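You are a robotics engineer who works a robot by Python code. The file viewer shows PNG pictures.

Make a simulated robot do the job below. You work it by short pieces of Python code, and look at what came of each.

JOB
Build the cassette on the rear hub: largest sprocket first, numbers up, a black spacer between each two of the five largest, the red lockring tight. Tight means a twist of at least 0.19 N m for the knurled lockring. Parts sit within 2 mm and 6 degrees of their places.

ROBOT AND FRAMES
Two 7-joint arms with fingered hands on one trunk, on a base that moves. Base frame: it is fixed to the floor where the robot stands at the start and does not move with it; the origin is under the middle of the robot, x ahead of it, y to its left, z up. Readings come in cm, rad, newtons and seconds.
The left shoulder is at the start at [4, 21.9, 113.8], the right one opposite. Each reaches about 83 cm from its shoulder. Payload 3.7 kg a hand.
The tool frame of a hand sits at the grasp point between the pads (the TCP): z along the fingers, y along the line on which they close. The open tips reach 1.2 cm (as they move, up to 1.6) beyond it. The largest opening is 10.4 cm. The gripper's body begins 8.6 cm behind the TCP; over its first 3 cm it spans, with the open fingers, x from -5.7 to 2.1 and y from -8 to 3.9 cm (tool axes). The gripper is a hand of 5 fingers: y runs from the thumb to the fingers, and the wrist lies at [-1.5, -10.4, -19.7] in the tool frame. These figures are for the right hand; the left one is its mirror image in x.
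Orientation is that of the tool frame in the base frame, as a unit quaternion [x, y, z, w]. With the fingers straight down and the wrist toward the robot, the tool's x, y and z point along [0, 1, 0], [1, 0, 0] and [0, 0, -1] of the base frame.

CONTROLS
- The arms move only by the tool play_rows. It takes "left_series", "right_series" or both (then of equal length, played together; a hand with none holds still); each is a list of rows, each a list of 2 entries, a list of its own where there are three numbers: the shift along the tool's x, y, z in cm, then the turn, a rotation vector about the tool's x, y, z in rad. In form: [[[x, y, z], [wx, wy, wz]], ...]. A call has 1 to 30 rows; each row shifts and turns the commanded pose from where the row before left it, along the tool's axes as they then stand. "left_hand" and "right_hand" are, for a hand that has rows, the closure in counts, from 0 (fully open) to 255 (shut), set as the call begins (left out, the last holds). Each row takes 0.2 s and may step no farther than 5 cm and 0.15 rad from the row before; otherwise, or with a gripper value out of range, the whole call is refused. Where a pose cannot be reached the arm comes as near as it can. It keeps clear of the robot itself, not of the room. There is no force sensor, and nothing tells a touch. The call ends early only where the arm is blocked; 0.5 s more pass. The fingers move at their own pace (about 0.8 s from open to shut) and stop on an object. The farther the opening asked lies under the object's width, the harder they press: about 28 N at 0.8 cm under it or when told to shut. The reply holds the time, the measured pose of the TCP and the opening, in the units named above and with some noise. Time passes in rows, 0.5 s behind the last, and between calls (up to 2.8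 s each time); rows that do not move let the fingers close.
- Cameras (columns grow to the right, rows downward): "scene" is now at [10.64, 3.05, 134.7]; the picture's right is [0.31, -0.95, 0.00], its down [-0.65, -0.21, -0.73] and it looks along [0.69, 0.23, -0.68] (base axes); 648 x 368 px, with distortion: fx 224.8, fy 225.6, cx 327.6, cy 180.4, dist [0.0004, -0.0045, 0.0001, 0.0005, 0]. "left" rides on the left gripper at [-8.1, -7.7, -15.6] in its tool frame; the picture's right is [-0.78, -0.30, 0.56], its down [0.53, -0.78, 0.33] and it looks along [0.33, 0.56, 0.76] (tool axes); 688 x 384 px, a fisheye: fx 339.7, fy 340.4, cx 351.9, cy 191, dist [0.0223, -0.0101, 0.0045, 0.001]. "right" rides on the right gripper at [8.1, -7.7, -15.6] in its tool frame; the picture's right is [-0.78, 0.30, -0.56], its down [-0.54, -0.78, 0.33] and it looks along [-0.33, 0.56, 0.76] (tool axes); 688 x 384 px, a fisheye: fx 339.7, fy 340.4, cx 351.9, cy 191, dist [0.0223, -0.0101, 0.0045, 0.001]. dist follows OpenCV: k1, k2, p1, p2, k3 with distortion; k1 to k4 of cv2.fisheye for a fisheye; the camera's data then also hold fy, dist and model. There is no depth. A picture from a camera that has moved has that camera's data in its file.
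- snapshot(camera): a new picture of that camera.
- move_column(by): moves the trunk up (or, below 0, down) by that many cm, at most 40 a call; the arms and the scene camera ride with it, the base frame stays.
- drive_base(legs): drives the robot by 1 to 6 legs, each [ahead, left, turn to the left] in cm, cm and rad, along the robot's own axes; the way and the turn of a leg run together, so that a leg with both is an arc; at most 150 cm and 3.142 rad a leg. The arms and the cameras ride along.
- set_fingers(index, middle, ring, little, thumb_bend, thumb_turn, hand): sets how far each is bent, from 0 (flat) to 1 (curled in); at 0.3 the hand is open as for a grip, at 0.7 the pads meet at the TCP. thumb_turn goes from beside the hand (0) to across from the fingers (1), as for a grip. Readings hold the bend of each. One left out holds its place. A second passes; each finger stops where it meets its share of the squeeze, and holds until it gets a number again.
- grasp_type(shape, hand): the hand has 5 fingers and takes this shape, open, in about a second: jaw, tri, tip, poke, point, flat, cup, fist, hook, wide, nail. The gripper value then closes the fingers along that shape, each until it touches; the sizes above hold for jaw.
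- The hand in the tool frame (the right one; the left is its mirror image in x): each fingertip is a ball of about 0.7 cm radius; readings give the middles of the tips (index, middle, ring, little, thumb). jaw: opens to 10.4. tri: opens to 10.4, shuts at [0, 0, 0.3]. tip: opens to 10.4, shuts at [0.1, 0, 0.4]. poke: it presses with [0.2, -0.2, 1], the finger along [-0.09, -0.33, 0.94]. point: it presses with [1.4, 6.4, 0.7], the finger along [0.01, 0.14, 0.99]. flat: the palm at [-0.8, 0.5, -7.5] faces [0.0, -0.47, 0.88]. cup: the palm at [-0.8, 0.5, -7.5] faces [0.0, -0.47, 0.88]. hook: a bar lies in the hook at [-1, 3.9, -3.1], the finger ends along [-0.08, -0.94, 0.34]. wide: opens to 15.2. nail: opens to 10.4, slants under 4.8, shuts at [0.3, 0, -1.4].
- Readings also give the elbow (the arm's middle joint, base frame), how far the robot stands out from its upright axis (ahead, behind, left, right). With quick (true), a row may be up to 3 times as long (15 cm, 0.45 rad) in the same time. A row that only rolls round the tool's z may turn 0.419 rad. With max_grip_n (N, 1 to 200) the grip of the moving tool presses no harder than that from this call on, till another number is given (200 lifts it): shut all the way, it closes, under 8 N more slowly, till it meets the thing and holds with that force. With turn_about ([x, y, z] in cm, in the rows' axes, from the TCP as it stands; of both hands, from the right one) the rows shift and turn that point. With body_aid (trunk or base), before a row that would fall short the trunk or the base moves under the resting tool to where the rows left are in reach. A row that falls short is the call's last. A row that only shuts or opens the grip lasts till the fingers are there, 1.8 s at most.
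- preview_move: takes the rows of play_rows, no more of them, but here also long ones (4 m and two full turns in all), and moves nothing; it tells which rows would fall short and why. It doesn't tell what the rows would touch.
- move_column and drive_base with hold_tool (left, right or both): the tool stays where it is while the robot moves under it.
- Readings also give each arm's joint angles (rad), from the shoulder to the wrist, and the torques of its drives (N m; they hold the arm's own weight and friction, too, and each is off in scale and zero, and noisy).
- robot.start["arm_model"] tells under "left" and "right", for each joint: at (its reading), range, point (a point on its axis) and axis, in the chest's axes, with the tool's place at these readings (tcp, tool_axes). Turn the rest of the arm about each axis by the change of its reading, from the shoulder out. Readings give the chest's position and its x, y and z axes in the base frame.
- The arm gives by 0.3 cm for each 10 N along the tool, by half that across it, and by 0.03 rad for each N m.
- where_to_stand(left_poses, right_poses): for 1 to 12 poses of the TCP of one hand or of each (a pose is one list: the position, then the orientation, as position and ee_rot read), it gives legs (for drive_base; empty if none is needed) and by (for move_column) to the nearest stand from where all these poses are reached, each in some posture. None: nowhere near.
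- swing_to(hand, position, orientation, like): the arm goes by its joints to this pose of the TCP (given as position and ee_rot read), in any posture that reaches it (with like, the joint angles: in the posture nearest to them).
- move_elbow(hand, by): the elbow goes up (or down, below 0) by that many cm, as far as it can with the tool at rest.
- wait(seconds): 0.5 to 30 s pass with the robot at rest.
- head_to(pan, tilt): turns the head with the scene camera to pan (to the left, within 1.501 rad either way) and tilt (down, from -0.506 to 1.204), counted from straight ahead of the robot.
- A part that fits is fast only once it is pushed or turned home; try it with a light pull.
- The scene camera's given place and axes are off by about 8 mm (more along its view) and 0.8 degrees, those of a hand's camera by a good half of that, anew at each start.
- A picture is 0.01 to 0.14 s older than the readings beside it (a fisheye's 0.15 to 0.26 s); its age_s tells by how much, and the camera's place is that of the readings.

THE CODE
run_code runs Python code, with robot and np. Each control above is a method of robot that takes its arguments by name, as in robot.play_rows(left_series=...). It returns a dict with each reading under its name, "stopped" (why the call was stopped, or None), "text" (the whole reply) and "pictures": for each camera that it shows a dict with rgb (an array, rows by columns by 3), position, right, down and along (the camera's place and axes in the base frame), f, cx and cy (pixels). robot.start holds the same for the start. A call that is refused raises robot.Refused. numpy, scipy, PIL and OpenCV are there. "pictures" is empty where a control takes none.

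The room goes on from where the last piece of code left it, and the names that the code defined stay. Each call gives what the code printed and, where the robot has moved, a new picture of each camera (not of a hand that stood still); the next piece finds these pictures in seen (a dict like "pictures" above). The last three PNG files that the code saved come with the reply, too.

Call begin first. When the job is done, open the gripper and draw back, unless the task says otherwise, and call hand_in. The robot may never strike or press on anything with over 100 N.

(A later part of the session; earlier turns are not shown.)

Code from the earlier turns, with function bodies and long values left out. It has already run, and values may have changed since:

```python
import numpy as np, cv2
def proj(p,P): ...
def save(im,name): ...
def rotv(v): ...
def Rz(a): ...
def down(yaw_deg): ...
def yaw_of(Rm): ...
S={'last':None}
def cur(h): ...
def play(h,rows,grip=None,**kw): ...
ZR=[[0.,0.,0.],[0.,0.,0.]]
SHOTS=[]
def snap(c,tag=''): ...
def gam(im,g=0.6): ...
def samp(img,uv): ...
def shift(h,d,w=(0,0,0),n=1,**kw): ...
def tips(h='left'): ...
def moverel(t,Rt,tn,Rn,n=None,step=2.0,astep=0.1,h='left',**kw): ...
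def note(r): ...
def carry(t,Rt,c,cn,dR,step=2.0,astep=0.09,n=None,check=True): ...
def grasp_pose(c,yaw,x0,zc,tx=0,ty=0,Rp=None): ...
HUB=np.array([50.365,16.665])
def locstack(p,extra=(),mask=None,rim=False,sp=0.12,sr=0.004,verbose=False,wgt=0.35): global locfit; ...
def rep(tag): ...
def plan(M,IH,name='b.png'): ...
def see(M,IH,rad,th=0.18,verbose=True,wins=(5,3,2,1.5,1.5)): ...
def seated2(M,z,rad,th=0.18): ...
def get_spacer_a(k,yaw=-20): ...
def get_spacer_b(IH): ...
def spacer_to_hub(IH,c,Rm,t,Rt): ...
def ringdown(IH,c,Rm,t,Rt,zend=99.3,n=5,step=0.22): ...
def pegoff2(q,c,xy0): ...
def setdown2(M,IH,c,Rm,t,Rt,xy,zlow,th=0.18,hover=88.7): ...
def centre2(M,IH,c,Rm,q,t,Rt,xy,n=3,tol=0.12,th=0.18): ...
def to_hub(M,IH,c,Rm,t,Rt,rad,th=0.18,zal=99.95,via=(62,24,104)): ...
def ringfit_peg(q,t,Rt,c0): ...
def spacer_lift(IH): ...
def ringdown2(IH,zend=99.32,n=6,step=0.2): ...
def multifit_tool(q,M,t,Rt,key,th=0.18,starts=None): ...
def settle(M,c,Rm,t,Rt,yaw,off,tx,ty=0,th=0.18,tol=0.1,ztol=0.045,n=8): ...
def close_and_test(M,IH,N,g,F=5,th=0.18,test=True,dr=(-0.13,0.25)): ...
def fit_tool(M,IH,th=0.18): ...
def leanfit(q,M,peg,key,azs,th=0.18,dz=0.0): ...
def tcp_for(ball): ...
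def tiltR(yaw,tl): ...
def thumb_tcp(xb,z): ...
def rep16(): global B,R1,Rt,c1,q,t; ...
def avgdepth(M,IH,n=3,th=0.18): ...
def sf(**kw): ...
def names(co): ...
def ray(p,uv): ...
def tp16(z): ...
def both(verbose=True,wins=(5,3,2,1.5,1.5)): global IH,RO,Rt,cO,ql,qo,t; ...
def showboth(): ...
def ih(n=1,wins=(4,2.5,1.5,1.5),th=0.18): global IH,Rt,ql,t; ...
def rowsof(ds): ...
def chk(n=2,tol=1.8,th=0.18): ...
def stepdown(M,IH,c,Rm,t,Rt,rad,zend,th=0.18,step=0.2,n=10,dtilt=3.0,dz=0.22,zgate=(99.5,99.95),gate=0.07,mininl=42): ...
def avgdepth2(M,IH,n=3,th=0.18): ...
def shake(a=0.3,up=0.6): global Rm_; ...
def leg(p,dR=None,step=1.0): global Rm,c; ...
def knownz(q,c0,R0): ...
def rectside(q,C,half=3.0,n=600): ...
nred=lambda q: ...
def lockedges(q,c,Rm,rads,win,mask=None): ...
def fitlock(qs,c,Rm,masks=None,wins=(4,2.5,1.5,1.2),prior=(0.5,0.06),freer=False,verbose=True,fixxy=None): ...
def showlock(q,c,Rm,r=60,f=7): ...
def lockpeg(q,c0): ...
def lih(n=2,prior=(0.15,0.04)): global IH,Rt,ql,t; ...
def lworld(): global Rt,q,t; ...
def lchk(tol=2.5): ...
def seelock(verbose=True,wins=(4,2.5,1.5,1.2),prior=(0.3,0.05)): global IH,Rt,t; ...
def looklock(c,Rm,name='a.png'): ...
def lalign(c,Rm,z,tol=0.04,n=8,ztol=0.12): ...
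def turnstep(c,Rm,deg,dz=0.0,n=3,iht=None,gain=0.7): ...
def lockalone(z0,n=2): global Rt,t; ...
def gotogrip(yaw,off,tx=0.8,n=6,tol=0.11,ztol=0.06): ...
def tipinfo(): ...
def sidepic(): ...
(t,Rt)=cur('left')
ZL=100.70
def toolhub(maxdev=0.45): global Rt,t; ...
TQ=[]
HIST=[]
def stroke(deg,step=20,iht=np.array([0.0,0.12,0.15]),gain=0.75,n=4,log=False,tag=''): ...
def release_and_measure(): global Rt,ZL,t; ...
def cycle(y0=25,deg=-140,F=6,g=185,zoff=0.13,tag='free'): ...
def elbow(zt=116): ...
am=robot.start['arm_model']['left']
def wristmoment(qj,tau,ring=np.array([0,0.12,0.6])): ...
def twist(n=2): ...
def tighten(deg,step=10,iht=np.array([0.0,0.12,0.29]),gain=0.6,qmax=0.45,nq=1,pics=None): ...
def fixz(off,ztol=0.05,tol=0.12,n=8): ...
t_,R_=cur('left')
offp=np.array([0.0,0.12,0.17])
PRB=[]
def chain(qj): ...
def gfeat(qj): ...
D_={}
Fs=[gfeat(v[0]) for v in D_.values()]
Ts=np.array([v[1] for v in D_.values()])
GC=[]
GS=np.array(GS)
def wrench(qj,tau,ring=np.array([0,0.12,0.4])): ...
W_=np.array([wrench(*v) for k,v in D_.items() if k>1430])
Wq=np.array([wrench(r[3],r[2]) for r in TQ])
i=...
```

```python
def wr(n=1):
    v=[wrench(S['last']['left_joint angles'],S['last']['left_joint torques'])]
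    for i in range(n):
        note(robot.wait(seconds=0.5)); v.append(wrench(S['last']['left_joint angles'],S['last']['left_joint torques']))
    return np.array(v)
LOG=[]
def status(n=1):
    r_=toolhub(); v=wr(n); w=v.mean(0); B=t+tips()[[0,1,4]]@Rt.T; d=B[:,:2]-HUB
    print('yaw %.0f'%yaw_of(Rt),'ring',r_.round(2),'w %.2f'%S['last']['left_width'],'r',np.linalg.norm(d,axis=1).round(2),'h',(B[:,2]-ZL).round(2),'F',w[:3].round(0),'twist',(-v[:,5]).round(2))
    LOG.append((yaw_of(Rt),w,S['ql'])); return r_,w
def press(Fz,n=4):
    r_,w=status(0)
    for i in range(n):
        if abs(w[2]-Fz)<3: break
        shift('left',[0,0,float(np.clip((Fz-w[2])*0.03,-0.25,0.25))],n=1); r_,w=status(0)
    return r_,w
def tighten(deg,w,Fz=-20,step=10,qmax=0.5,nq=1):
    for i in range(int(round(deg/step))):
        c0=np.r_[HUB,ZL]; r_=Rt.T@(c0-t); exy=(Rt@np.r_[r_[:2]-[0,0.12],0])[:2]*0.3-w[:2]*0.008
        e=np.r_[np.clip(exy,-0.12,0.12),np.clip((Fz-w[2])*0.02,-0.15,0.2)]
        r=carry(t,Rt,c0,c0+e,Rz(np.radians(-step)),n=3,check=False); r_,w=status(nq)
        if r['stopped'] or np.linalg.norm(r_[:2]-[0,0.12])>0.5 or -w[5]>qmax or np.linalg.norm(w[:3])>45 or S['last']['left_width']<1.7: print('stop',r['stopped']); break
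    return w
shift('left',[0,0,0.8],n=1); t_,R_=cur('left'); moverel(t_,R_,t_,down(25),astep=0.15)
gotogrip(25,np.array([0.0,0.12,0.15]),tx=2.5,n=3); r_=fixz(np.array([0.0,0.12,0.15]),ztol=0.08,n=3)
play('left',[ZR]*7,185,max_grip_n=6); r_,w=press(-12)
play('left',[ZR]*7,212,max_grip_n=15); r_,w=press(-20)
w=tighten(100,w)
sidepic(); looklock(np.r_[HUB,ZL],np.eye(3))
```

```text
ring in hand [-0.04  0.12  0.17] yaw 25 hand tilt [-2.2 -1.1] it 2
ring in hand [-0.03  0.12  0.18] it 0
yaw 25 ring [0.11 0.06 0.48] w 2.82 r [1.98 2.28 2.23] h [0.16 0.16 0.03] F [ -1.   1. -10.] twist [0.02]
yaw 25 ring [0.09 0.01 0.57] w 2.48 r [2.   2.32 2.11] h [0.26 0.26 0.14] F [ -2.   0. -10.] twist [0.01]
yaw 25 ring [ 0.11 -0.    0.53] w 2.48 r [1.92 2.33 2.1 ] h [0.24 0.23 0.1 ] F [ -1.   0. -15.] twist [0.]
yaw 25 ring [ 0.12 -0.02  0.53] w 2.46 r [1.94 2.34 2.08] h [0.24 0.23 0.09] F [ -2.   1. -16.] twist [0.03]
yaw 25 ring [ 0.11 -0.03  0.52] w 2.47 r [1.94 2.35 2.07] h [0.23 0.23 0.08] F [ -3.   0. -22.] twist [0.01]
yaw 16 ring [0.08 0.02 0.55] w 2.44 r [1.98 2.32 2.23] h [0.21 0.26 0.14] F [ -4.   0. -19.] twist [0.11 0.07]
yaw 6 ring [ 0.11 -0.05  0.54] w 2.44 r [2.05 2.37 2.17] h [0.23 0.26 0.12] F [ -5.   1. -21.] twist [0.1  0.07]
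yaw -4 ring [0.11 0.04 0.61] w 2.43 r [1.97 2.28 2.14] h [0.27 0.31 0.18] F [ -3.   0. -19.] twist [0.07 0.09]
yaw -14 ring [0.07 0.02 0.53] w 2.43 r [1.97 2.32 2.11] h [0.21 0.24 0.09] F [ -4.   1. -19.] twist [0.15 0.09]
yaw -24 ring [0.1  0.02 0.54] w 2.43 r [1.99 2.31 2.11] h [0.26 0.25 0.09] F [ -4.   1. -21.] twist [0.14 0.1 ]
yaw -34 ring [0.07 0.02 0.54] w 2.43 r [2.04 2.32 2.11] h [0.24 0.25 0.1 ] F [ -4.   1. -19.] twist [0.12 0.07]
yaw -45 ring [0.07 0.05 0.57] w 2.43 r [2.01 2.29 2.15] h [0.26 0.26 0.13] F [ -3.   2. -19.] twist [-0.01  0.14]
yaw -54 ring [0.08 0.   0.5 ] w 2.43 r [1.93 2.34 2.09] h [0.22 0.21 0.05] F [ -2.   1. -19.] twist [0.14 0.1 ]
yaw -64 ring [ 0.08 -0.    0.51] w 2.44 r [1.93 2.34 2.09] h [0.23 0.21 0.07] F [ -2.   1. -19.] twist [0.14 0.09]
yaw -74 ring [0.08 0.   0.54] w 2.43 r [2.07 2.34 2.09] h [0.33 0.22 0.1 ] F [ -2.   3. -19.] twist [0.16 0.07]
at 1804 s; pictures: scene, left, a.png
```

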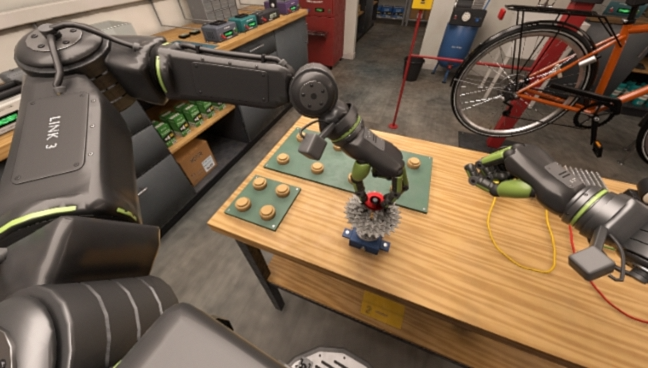

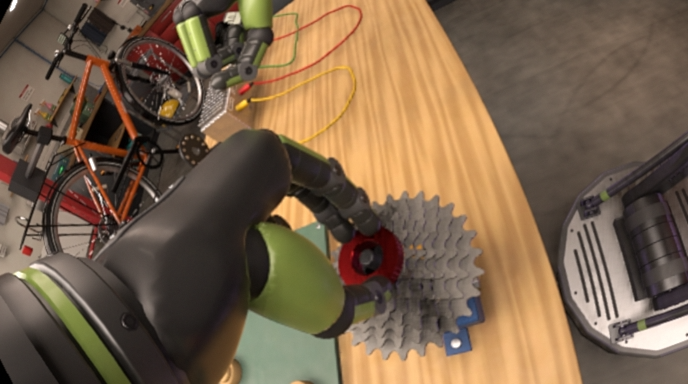

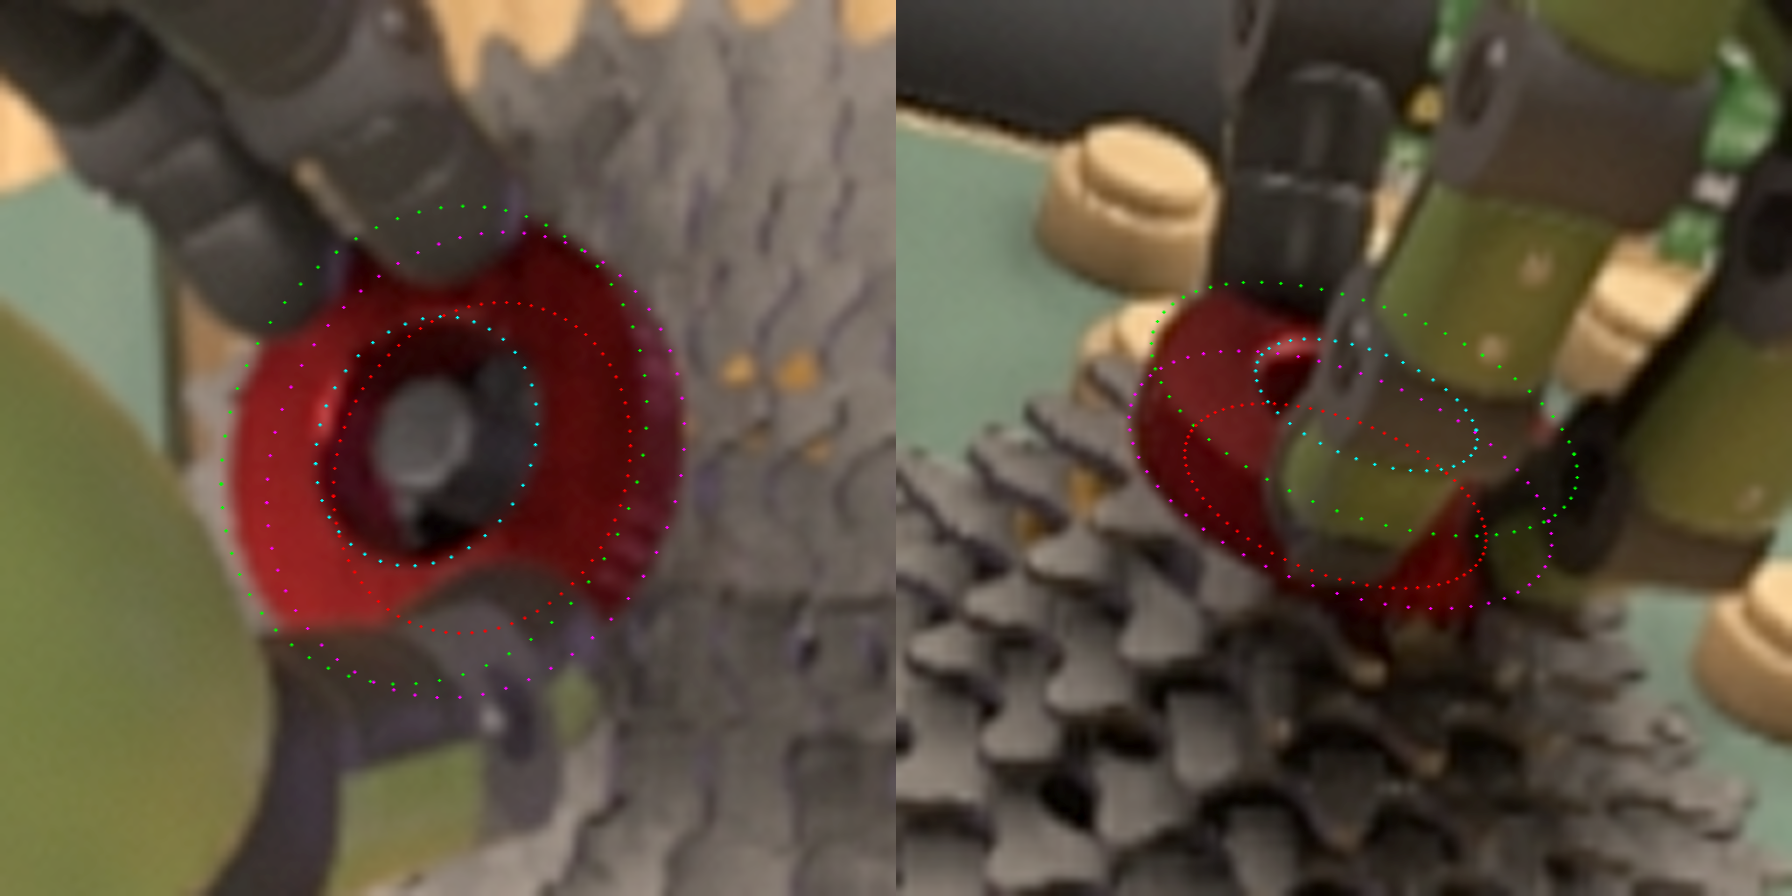

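```python
def knurl(q,z=None,half=55,n=441):
    z=ZL if z is None else z
    v=q['position'][:2]-HUB; a0=np.degrees(np.arctan2(v[1],v[0])); az=a0+np.linspace(-half,half,n); zs=z-np.linspace(0.1,0.7,25)
    P=np.stack([np.c_[HUB[0]+2.02*np.cos(np.radians(az)),HUB[1]+2.02*np.sin(np.radians(az)),np.full(n,zz)] for zz in zs])
    im=samp(q['rgb'][...,0].astype(np.float32),proj(q,P.reshape(-1,3)).reshape(len(zs),n,2))
    from scipy.ndimage import gaussian_filter1d as gf
    hp=(im-gf(im,16,axis=1))/(gf(im,16,axis=1)+20); return az,hp,a0
rows_=[];specs=[]
for yaw,w_,q_ in LOG[-11:]:
    az,hp,a0=knurl(q_); s_=hp[4:21].mean(0)*np.hanning(len(az)); ns=np.arange(30,91); Fq=np.array([(s_*np.exp(-1j*np.radians(az)*k)).sum() for k in ns]); specs.append(Fq)
    rows_.append(np.clip(128+hp*1200,0,255).astype(np.uint8)); rows_.append(np.full((3,len(az)),255,np.uint8))
specs=np.array(specs); pw=np.abs(specs).mean(0); print(dict(zip(ns[::2].tolist(),pw[::2].round(2).tolist())))
save(cv2.resize(np.vstack(rows_),None,fx=2.5,fy=2.5)[...,None].repeat(3,2),'a.png')
k=np.argmax(pw); NK=ns[k]; print('knurls',NK)
for (yaw,w_,q_),Fq in zip(LOG[-11:],specs): 
    ph=-np.degrees(np.angle(Fq[k]))/NK; print('%.1f'%yaw,'amp %.2f'%abs(Fq[k]),'world phase %.2f'%(ph%(360/NK)),'hand phase %.2f'%((ph-yaw)%(360/NK)))
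```

```text
{30: 1.39, 32: 1.87, 34: 2.12, 36: 2.01, 38: 2.21, 40: 2.67, 42: 2.91, 44: 2.7, 46: 2.08, 48: 1.68, 50: 1.59, 52: 1.36, 54: 0.96, 56: 0.6, 58: 0.44, 60: 0.39, 62: 0.32, 64: 0.27, 66: 0.24, 68: 0.21, 70: 0.18, 72: 0.18, 74: 0.2, 76: 0.17, 78: 0.14, 80: 0.11, 82: 0.1, 84: 0.12, 86: 0.14, 88: 0.16, 90: 0.14}
knurls 42
25.3 amp 0.81 world phase 7.24 hand phase 7.61
16.2 amp 1.14 world phase 8.49 hand phase 0.90
6.4 amp 1.61 world phase 0.01 hand phase 2.16
-4.3 amp 0.16 world phase 4.27 hand phase 8.56
-13.7 amp 2.15 world phase 1.57 hand phase 6.66
-24.3 amp 3.64 world phase 7.24 hand phase 5.78
-34.1 amp 3.15 world phase 5.56 hand phase 5.41
-44.9 amp 4.71 world phase 2.31 hand phase 4.31
-54.2 amp 5.59 world phase 2.43 hand phase 5.19
-64.3 amp 4.07 world phase 7.86 hand phase 3.54
-73.9 amp 4.96 world phase 7.72 hand phase 4.50
at 1804 s; pictures: a.png
```

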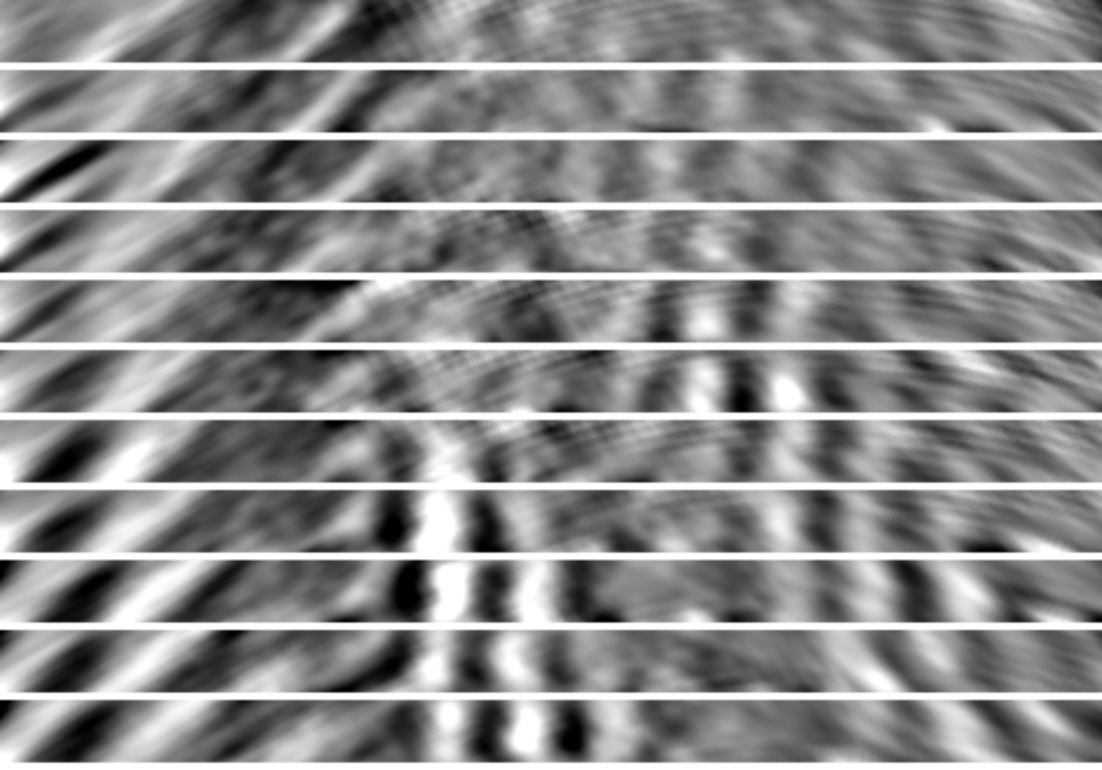

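```python
w=tighten(40,w)
def unload():
    w=wr(0)[0]
    shift('left',[0,0,float(np.clip((-8-w[2])*0.03,0,0.6))],n=1)
unload()
c,Rm=release_and_measure(); looklock(c,Rm); print(np.round(HIST,3))
im,el,d=rectside(S['qo'],np.r_[HUB,99.9],half=3.0,n=900); save(gam(im.clip(0,255).astype(np.uint8),0.6),'b.png')
```

```text
yaw -84 ring [0.06 0.02 0.54] w 2.43 r [2.02 2.32 2.07] h [0.26 0.23 0.1 ] F [ -1.   3. -21.] twist [0.02 0.05]
yaw -94 ring [0.08 0.01 0.53] w 2.44 r [1.89 2.33 2.06] h [0.2 0.2 0.1] F [ -2.   3. -19.] twist [-0.07  0.05]
yaw -105 ring [0.09 0.01 0.49] w 2.50 r [1.85 2.33 2.06] h [0.23 0.18 0.06] F [ -0.   3. -22.] twist [0.05 0.08]
yaw -114 ring [0.09 0.01 0.5 ] w 2.47 r [1.92 2.33 2.14] h [ 0.2   0.18 -0.02] F [  1.   2. -21.] twist [0.19 0.1 ]
ring off [-0.201 -0.112] z 100.399 tilt [ 2.2 -0.5] [(77, 107), (45, 68)]
ring off [-0.14  -0.067] z 100.291 tilt [1.7 1.7] [(92, 105), (38, 67)]
[100.705 100.653 100.621 100.61  100.556 100.503 100.479 100.445 100.385 100.362 100.345]
at 1816 s; pictures: scene, left, a.png, b.png
```

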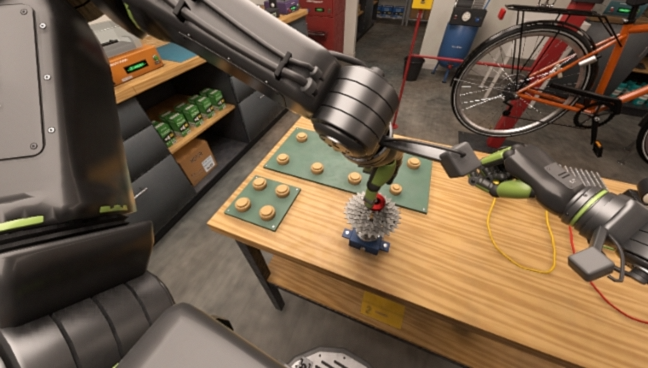

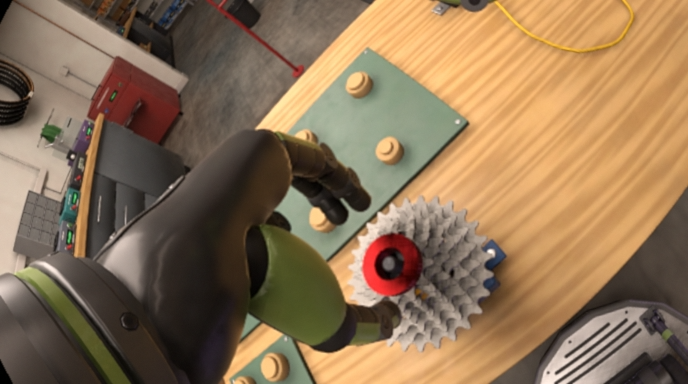

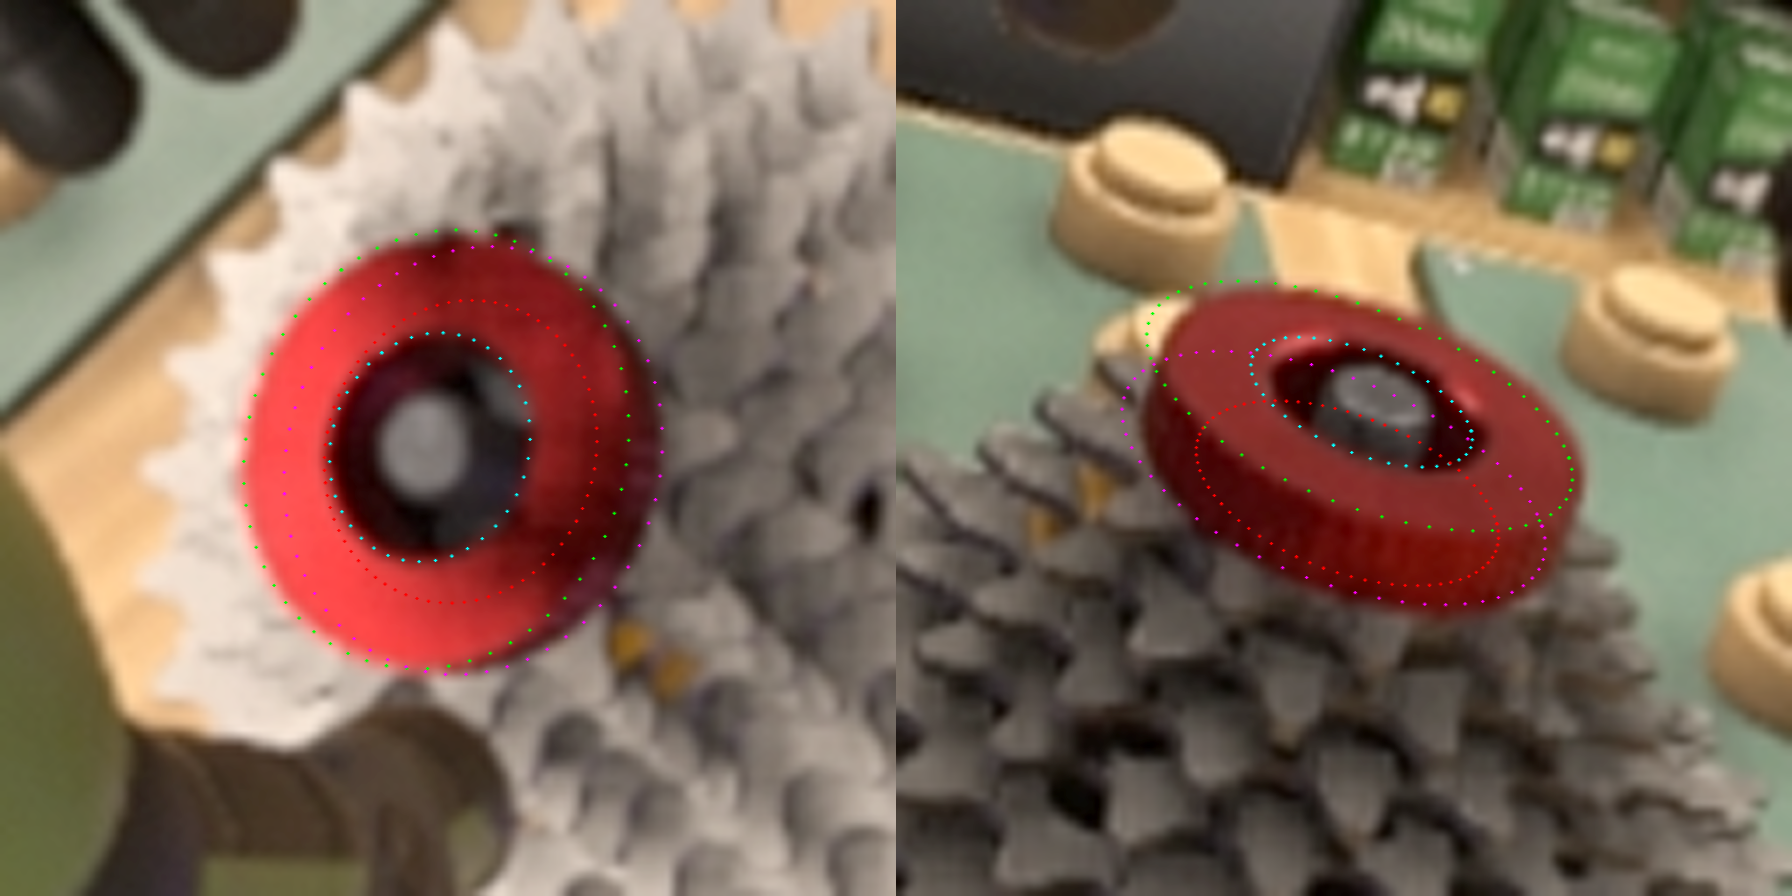

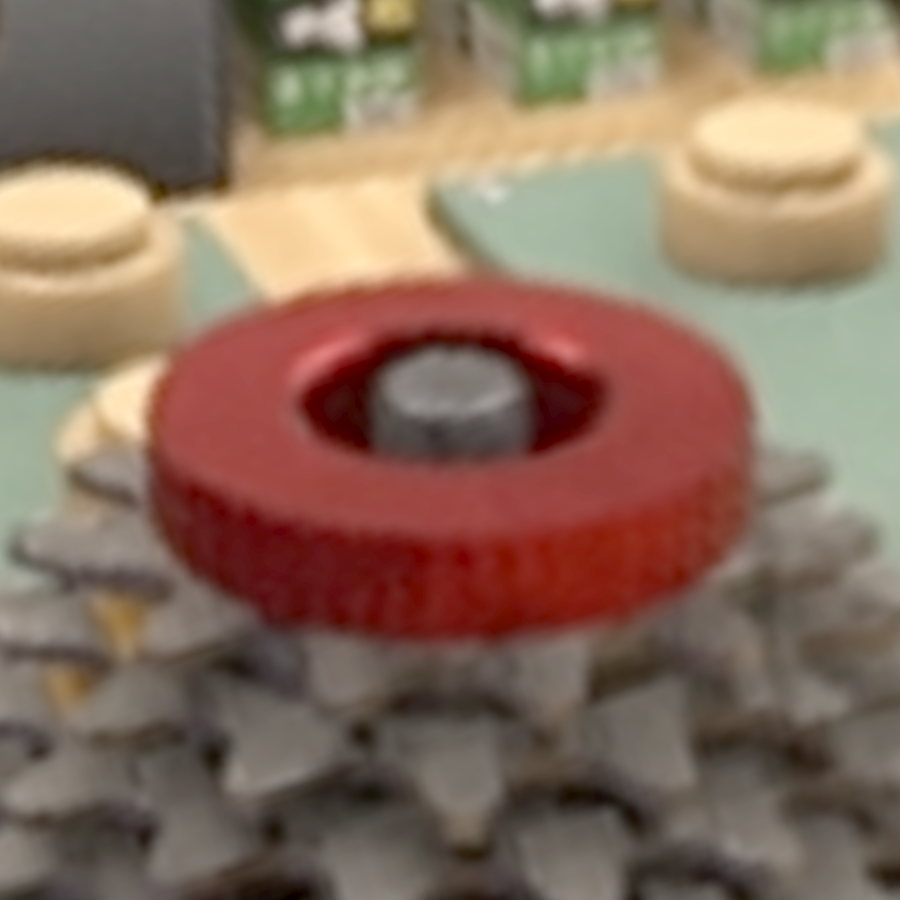

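```python
ZL=100.29
def firmgrip(y0=25,F=15,g=212,Fz=-20,zoff=0.17):
    t_,R_=cur('left'); moverel(t_,R_,t_,down(y0),astep=0.15)
    gotogrip(y0,np.array([0.0,0.12,zoff]),tx=2.5,n=3); fixz(np.array([0.0,0.12,zoff]),ztol=0.08,n=3)
    play('left',[ZR]*7,185,max_grip_n=6); press(-12)
    play('left',[ZR]*7,g,max_grip_n=F); return press(Fz)
r_,w=firmgrip()
n0=len(LOG)
w=tighten(140,w,qmax=0.4)
sidepic(); looklock(np.r_[HUB,ZL],np.eye(3))
```

```text
ring in hand [0.04 0.17 0.18] yaw 25 hand tilt [-2.2 -0.8] it 2
ring in hand [0.04 0.17 0.18] it 0
yaw 25 ring [0.05 0.08 0.49] w 2.99 r [2.06 2.35 2.2 ] h [0.22 0.23 0.19] F [-1. -0. -6.] twist [-0.04]
yaw 25 ring [0.06 0.08 0.47] w 3.10 r [2.06 2.33 2.2 ] h [0.21 0.23 0.16] F [ -0.   0. -13.] twist [0.03]
yaw 25 ring [0.05 0.04 0.44] w 3.08 r [2.09 2.37 2.14] h [0.18 0.19 0.09] F [  0.   0. -16.] twist [0.02]
yaw 25 ring [0.07 0.06 0.43] w 3.07 r [2.09 2.34 2.15] h [0.16 0.19 0.08] F [  0.  -0. -15.] twist [0.03]
yaw 25 ring [0.07 0.08 0.52] w 2.94 r [1.95 2.25 2.18] h [0.43 0.31 0.16] F [ -1.  -0. -18.] twist [0.07]
yaw 17 ring [0.06 0.04 0.56] w 2.93 r [1.94 2.29 2.12] h [0.43 0.38 0.16] F [  0.  -2. -22.] twist [0.   0.03]
yaw 6 ring [0.05 0.06 0.52] w 2.94 r [1.92 2.28 2.14] h [0.37 0.31 0.14] F [  1.  -2. -22.] twist [ 0.07 -0.  ]
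yaw -4 ring [0.06 0.06 0.54] w 2.86 r [1.92 2.21 2.11] h [0.4  0.19 0.19] F [ -1.   0. -16.] twist [0.04 0.  ]
yaw -14 ring [0.07 0.11 0.53] w 2.88 r [1.8  2.24 2.15] h [0.37 0.21 0.21] F [ -3.   2. -17.] twist [0.02 0.06]
yaw -25 ring [0.11 0.1  0.48] w 2.92 r [1.83 2.2  2.18] h [0.33 0.21 0.02] F [ -0.   1. -22.] twist [0.07 0.12]
yaw -34 ring [0.19 0.1  0.46] w 2.88 r [1.87 2.17 2.2 ] h [0.31 0.18 0.12] F [ -0.   2. -18.] twist [0.01 0.05]
yaw -45 ring [0.16 0.07 0.51] w 2.89 r [1.88 2.16 2.29] h [0.35 0.24 0.21] F [  1.   2. -20.] twist [ 0.08 -0.05]
yaw -54 ring [0.08 0.08 0.46] w 2.89 r [2.01 2.28 2.06] h [0.27 0.18 0.09] F [ -1.   2. -16.] twist [0.11 0.09]
yaw -64 ring [0.09 0.09 0.45] w 2.89 r [1.89 2.27 2.08] h [0.35 0.17 0.16] F [  0.   1. -20.] twist [-0.04  0.03]
yaw -74 ring [0.13 0.09 0.49] w 2.88 r [1.9  2.25 2.07] h [0.36 0.21 0.05] F [ -1.   3. -17.] twist [0.16 0.13]
yaw -84 ring [-0.11  0.13  0.46] w 3.00 r [1.76 2.28 2.1 ] h [ 0.32  0.27 -0.  ] F [ -3.   0. -24.] twist [ 0.08 -0.02]
yaw -94 ring [-0.01  0.09  0.47] w 2.93 r [1.85 2.28 2.06] h [0.29 0.27 0.01] F [ -3.   1. -20.] twist [ 0.04 -0.03]
yaw -104 ring [-0.15  0.09  0.46] w 3.01 r [1.78 2.31 2.05] h [0.27 0.3  0.08] F [ -3.   1. -21.] twist [0.12 0.1 ]
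yaw -114 ring [0.1  0.04 0.44] w 3.00 r [1.96 2.26 2.17] h [0.25 0.12 0.03] F [  0.   1. -20.] twist [0.15 0.13]
at 1847 s; pictures: scene, left, a.png
```

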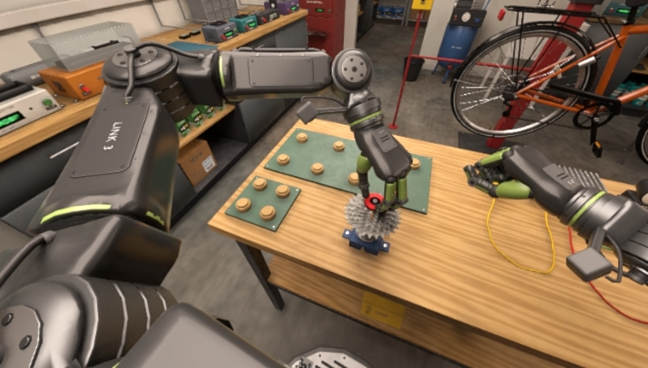

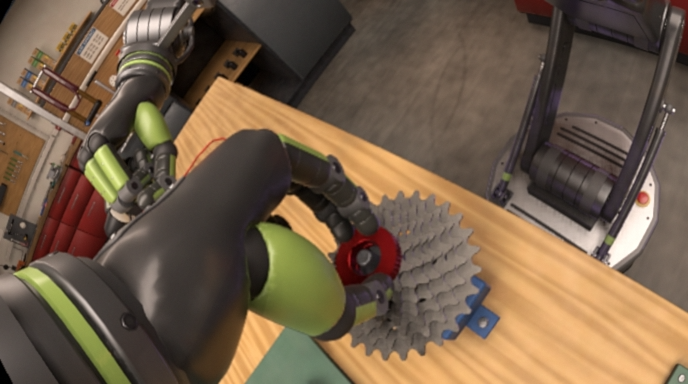

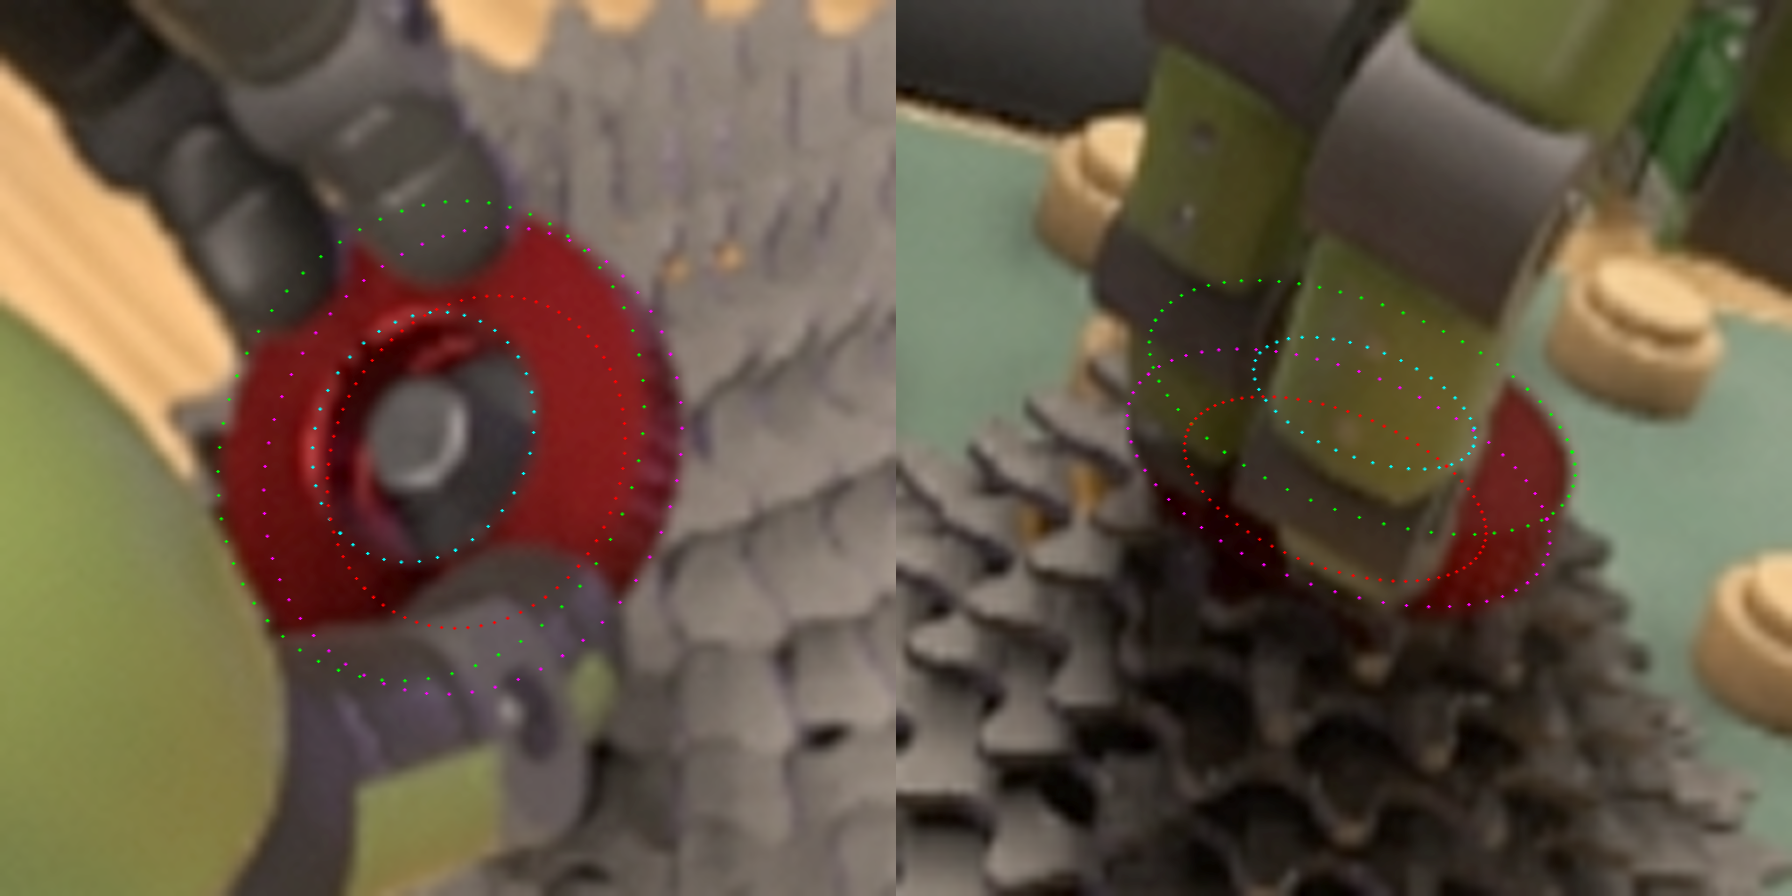

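```python
def knurlcheck(L,NK=42):
    rows_=[]; out=[]
    for yaw,w_,q_ in L:
        az,hp,a0=knurl(q_); s_=hp[4:21].mean(0)*np.hanning(len(az)); Fq=(s_*np.exp(-1j*np.radians(az)*NK)).sum(); ph=-np.degrees(np.angle(Fq))/NK
        out.append('%.0f: a%.1f w%.1f h%.1f'%(yaw,abs(Fq),ph%(360/NK),(ph-yaw)%(360/NK)))
        rows_.append(np.clip(128+hp*1000,0,255).astype(np.uint8)); rows_.append(np.full((3,len(az)),255,np.uint8))
    print(' | '.join(out)); save(cv2.resize(np.vstack(rows_),None,fx=2.2,fy=2.2)[...,None].repeat(3,2),'c.png')
knurlcheck(LOG[n0-1:])
def sidez(p=None,z0=None):
    p=snap('right') if p is None else p; z0=ZL if z0 is None else z0; c0=np.r_[HUB,z0]
    qo=locstack(p,[(c0,2.2),(c0-[0,0,0.8],2.2)]); c,Rm=fitlock([qo],c0,np.eye(3),prior=(0.4,0.002),fixxy=0.004,verbose=False); S['qo']=qo
    return c[2]
def release2():
    global t,Rt,ZL
    unload(); play('left',[ZR]*4,120,max_grip_n=20); shift('left',[0,0,1.3],n=2)
    t,Rt=cur('left'); moverel(t,Rt,np.r_[HUB,104.0],down(-5),step=1.5,astep=0.15); S['bias']=np.zeros(3)
    z=[sidez() for i in range(3)]; print('side z',np.round(z,3),S['inl']); return np.mean(z)
old=[p for p in SHOTS if p.get('cam')=='right' and p['read']['clock']>1600 and p['read']['left_position'][2]>103]
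print([(p['read']['clock'],round(sidez(p,100.38),3)) for p in old[-8:]])
z=release2()
im,el,d=rectside(S['qo'],np.r_[HUB,99.9],half=3.0,n=900); save(gam(im.clip(0,255).astype(np.uint8),0.6),'b.png')
```

```text
25: a1.5 w7.1 h7.6 | 17: a2.0 w0.6 h1.1 | 6: a2.8 w8.1 h2.2 | -4: a2.3 w3.9 h7.5 | -14: a2.9 w6.0 h3.3 | -25: a2.5 w0.2 h7.8 | -34: a3.4 w0.1 h0.3 | -45: a3.2 w0.8 h2.5 | -54: a4.7 w0.4 h3.4 | -64: a3.5 w7.1 h2.9 | -74: a4.9 w7.4 h4.0 | -84: a4.9 w0.9 h8.0 | -94: a4.7 w4.7 h4.0 | -104: a4.1 w0.6 h1.7 | -114: a3.5 w1.6 h4.6
[(1651.2, np.float64(100.435)), (1651.2, np.float64(100.436)), (1674.4, np.float64(100.387)), (1674.4, np.float64(100.387)), (1699.7, np.float64(100.355)), (1699.7, np.float64(100.356)), (1816.4, np.float64(100.294)), (1816.4, np.float64(100.293))]
side z [100.274 100.275 100.274] [(93, 116)]
at 1853 s; pictures: scene, left, c.png, b.png
```

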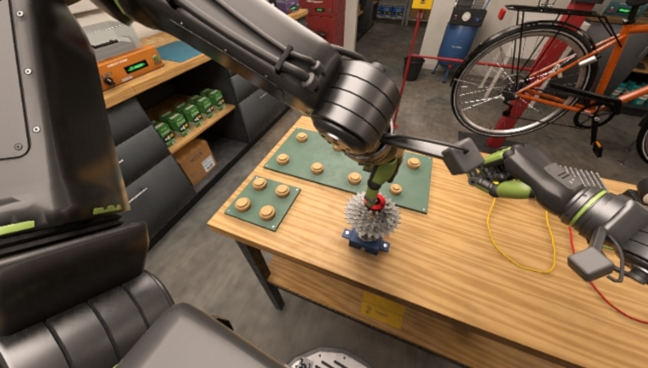

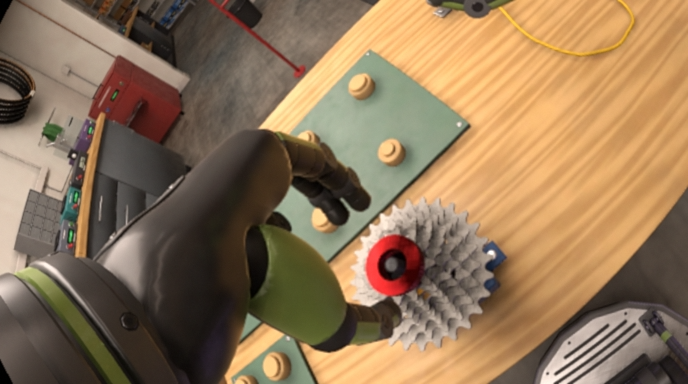

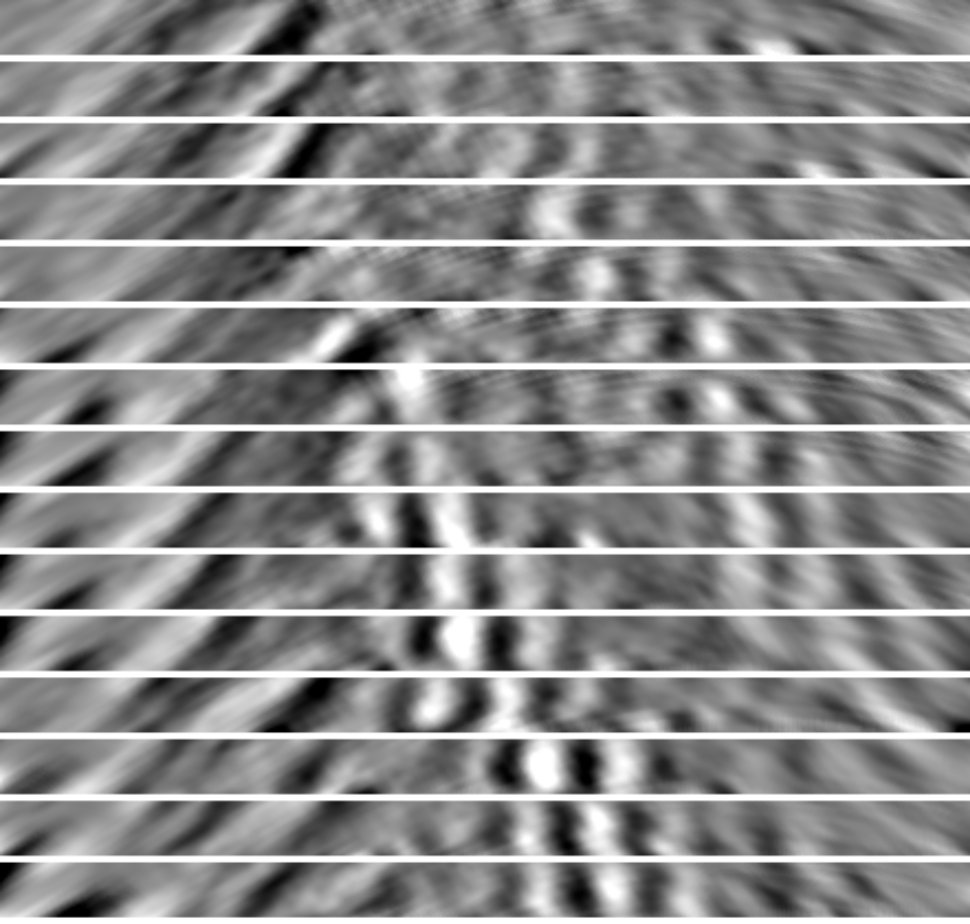

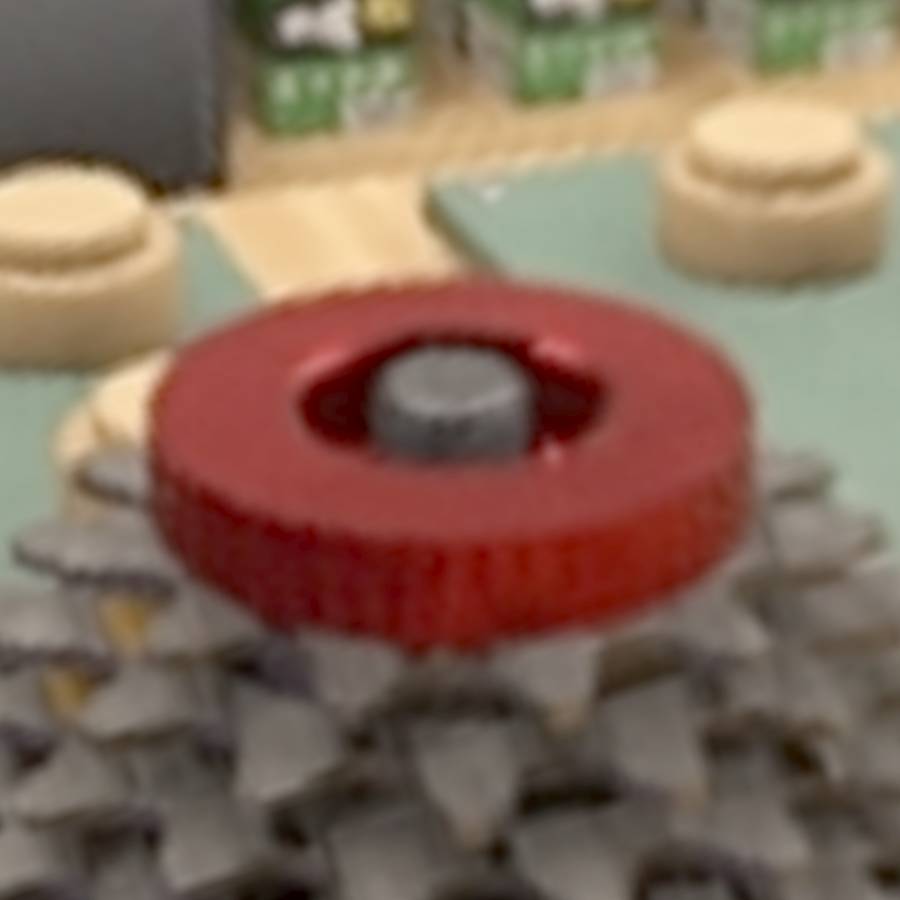

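```python
ZL=100.27; ims=[]
c0=np.r_[HUB,ZL]; _,Rg=grasp_pose(c0,-17,0,0,0.9,0,None)
for g in (212,192,176,160):
    t_,R_=cur('left'); 
    toolhub(); moverel(t,Rt,c0-Rg@[0,0.05,1.7],Rg,step=0.8,astep=0.14); play('left',[ZR]*4,g,max_grip_n=20); fixz(np.array([0,0.05,1.45]),ztol=0.2,n=3)
    print('g',g)
    for i in range(14):
        shift('left',[0,0,-0.2],n=1); r_=toolhub(); w=wr(0)[0]; B=t+tips()[[0,1,4]]@Rt.T
        if w[2]<-2 : print('   Fz %.1f'%w[2],'ring',r_.round(2),'r',np.linalg.norm(B[:,:2]-HUB,axis=1).round(2),'h',(B[:,2]-ZL).round(2))
        if w[2]<-13: break
    ims.append(sidepic()); shift('left',[0,0,1.6],n=2)
save(np.vstack([np.hstack(ims[:2]),np.hstack(ims[2:])]),'b.png')
```

```text
ring in hand [-0.09 -0.    1.58] it 1
g 212
   Fz -2.8 ring [-0.03  0.11  1.24] r [1.61 1.74 1.9 ] h [0.89 0.9  0.96]
   Fz -5.6 ring [-0.02  0.12  1.17] r [1.67 1.62 2.02] h [0.9  0.88 0.83]
   Fz -10.1 ring [0.   0.06 1.16] r [1.72 1.71 1.91] h [0.78 0.75 0.75]
   Fz -13.6 ring [0.02 0.05 1.17] r [1.74 1.71 1.9 ] h [0.81 0.77 0.86]
ring in hand [-0.01  0.08  1.53] it 1
g 192
   Fz -2.0 ring [0.01 0.11 1.22] r [2.07 2.09 2.13] h [0.87 0.89 0.97]
   Fz -6.1 ring [0.01 0.12 1.14] r [2.06 2.   2.14] h [0.8  0.85 0.89]
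   Fz -8.8 ring [0.03 0.06 1.04] r [2.12 2.01 2.29] h [0.71 0.74 0.72]
   Fz -11.7 ring [0.09 0.12 1.04] r [1.96 1.52 1.92] h [0.7  0.87 0.83]
   Fz -14.3 ring [0.07 0.01 0.92] r [2.1  1.83 1.96] h [0.57 0.74 0.62]
ring in hand [0.06 0.   1.43] it 2
g 176
   Fz -4.4 ring [ 0.15 -0.    0.76] r [2.51 2.38 2.53] h [0.44 0.42 0.41]
   Fz -6.0 ring [0.13 0.01 0.64] r [2.49 2.52 2.54] h [0.21 0.27 0.29]
   Fz -7.6 ring [ 0.18 -0.02  0.41] r [2.28 2.34 2.17] h [0.01 0.24 0.16]
   Fz -12.0 ring [ 0.18 -0.02  0.4 ] r [2.4  2.59 2.42] h [0.08 0.02 0.08]
   Fz -8.7 ring [ 0.22 -0.01  0.27] r [2.52 2.47 2.49] h [-0.08 -0.02 -0.07]
   Fz -10.9 ring [ 0.27 -0.11  0.19] r [2.6  2.47 2.4 ] h [-0.23 -0.   -0.16]
   Fz -13.9 ring [ 0.24 -0.2  -0.  ] r [2.65 2.47 2.34] h [-0.35 -0.19 -0.34]
ring in hand [-0.08  0.1   1.48] it 2
g 160
   Fz -2.5 ring [-0.08  0.19  0.29] r [2.61 2.61 2.84] h [-0.15 -0.13 -0.05]
   Fz -7.3 ring [0.06 0.16 0.2 ] r [2.69 2.7  2.96] h [-0.23 -0.06 -0.17]
   Fz -10.8 ring [0.04 0.1  0.18] r [2.74 2.76 2.91] h [-0.25 -0.08 -0.19]
   Fz -12.8 ring [ 0.02  0.08 -0.  ] r [2.96 2.9  2.76] h [-0.35 -0.34 -0.37]
   Fz -13.3 ring [ 0.09 -0.05 -0.07] r [2.86 2.84 2.56] h [-0.4  -0.27 -0.49]
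at 1900 s; pictures: scene, left, b.png
```

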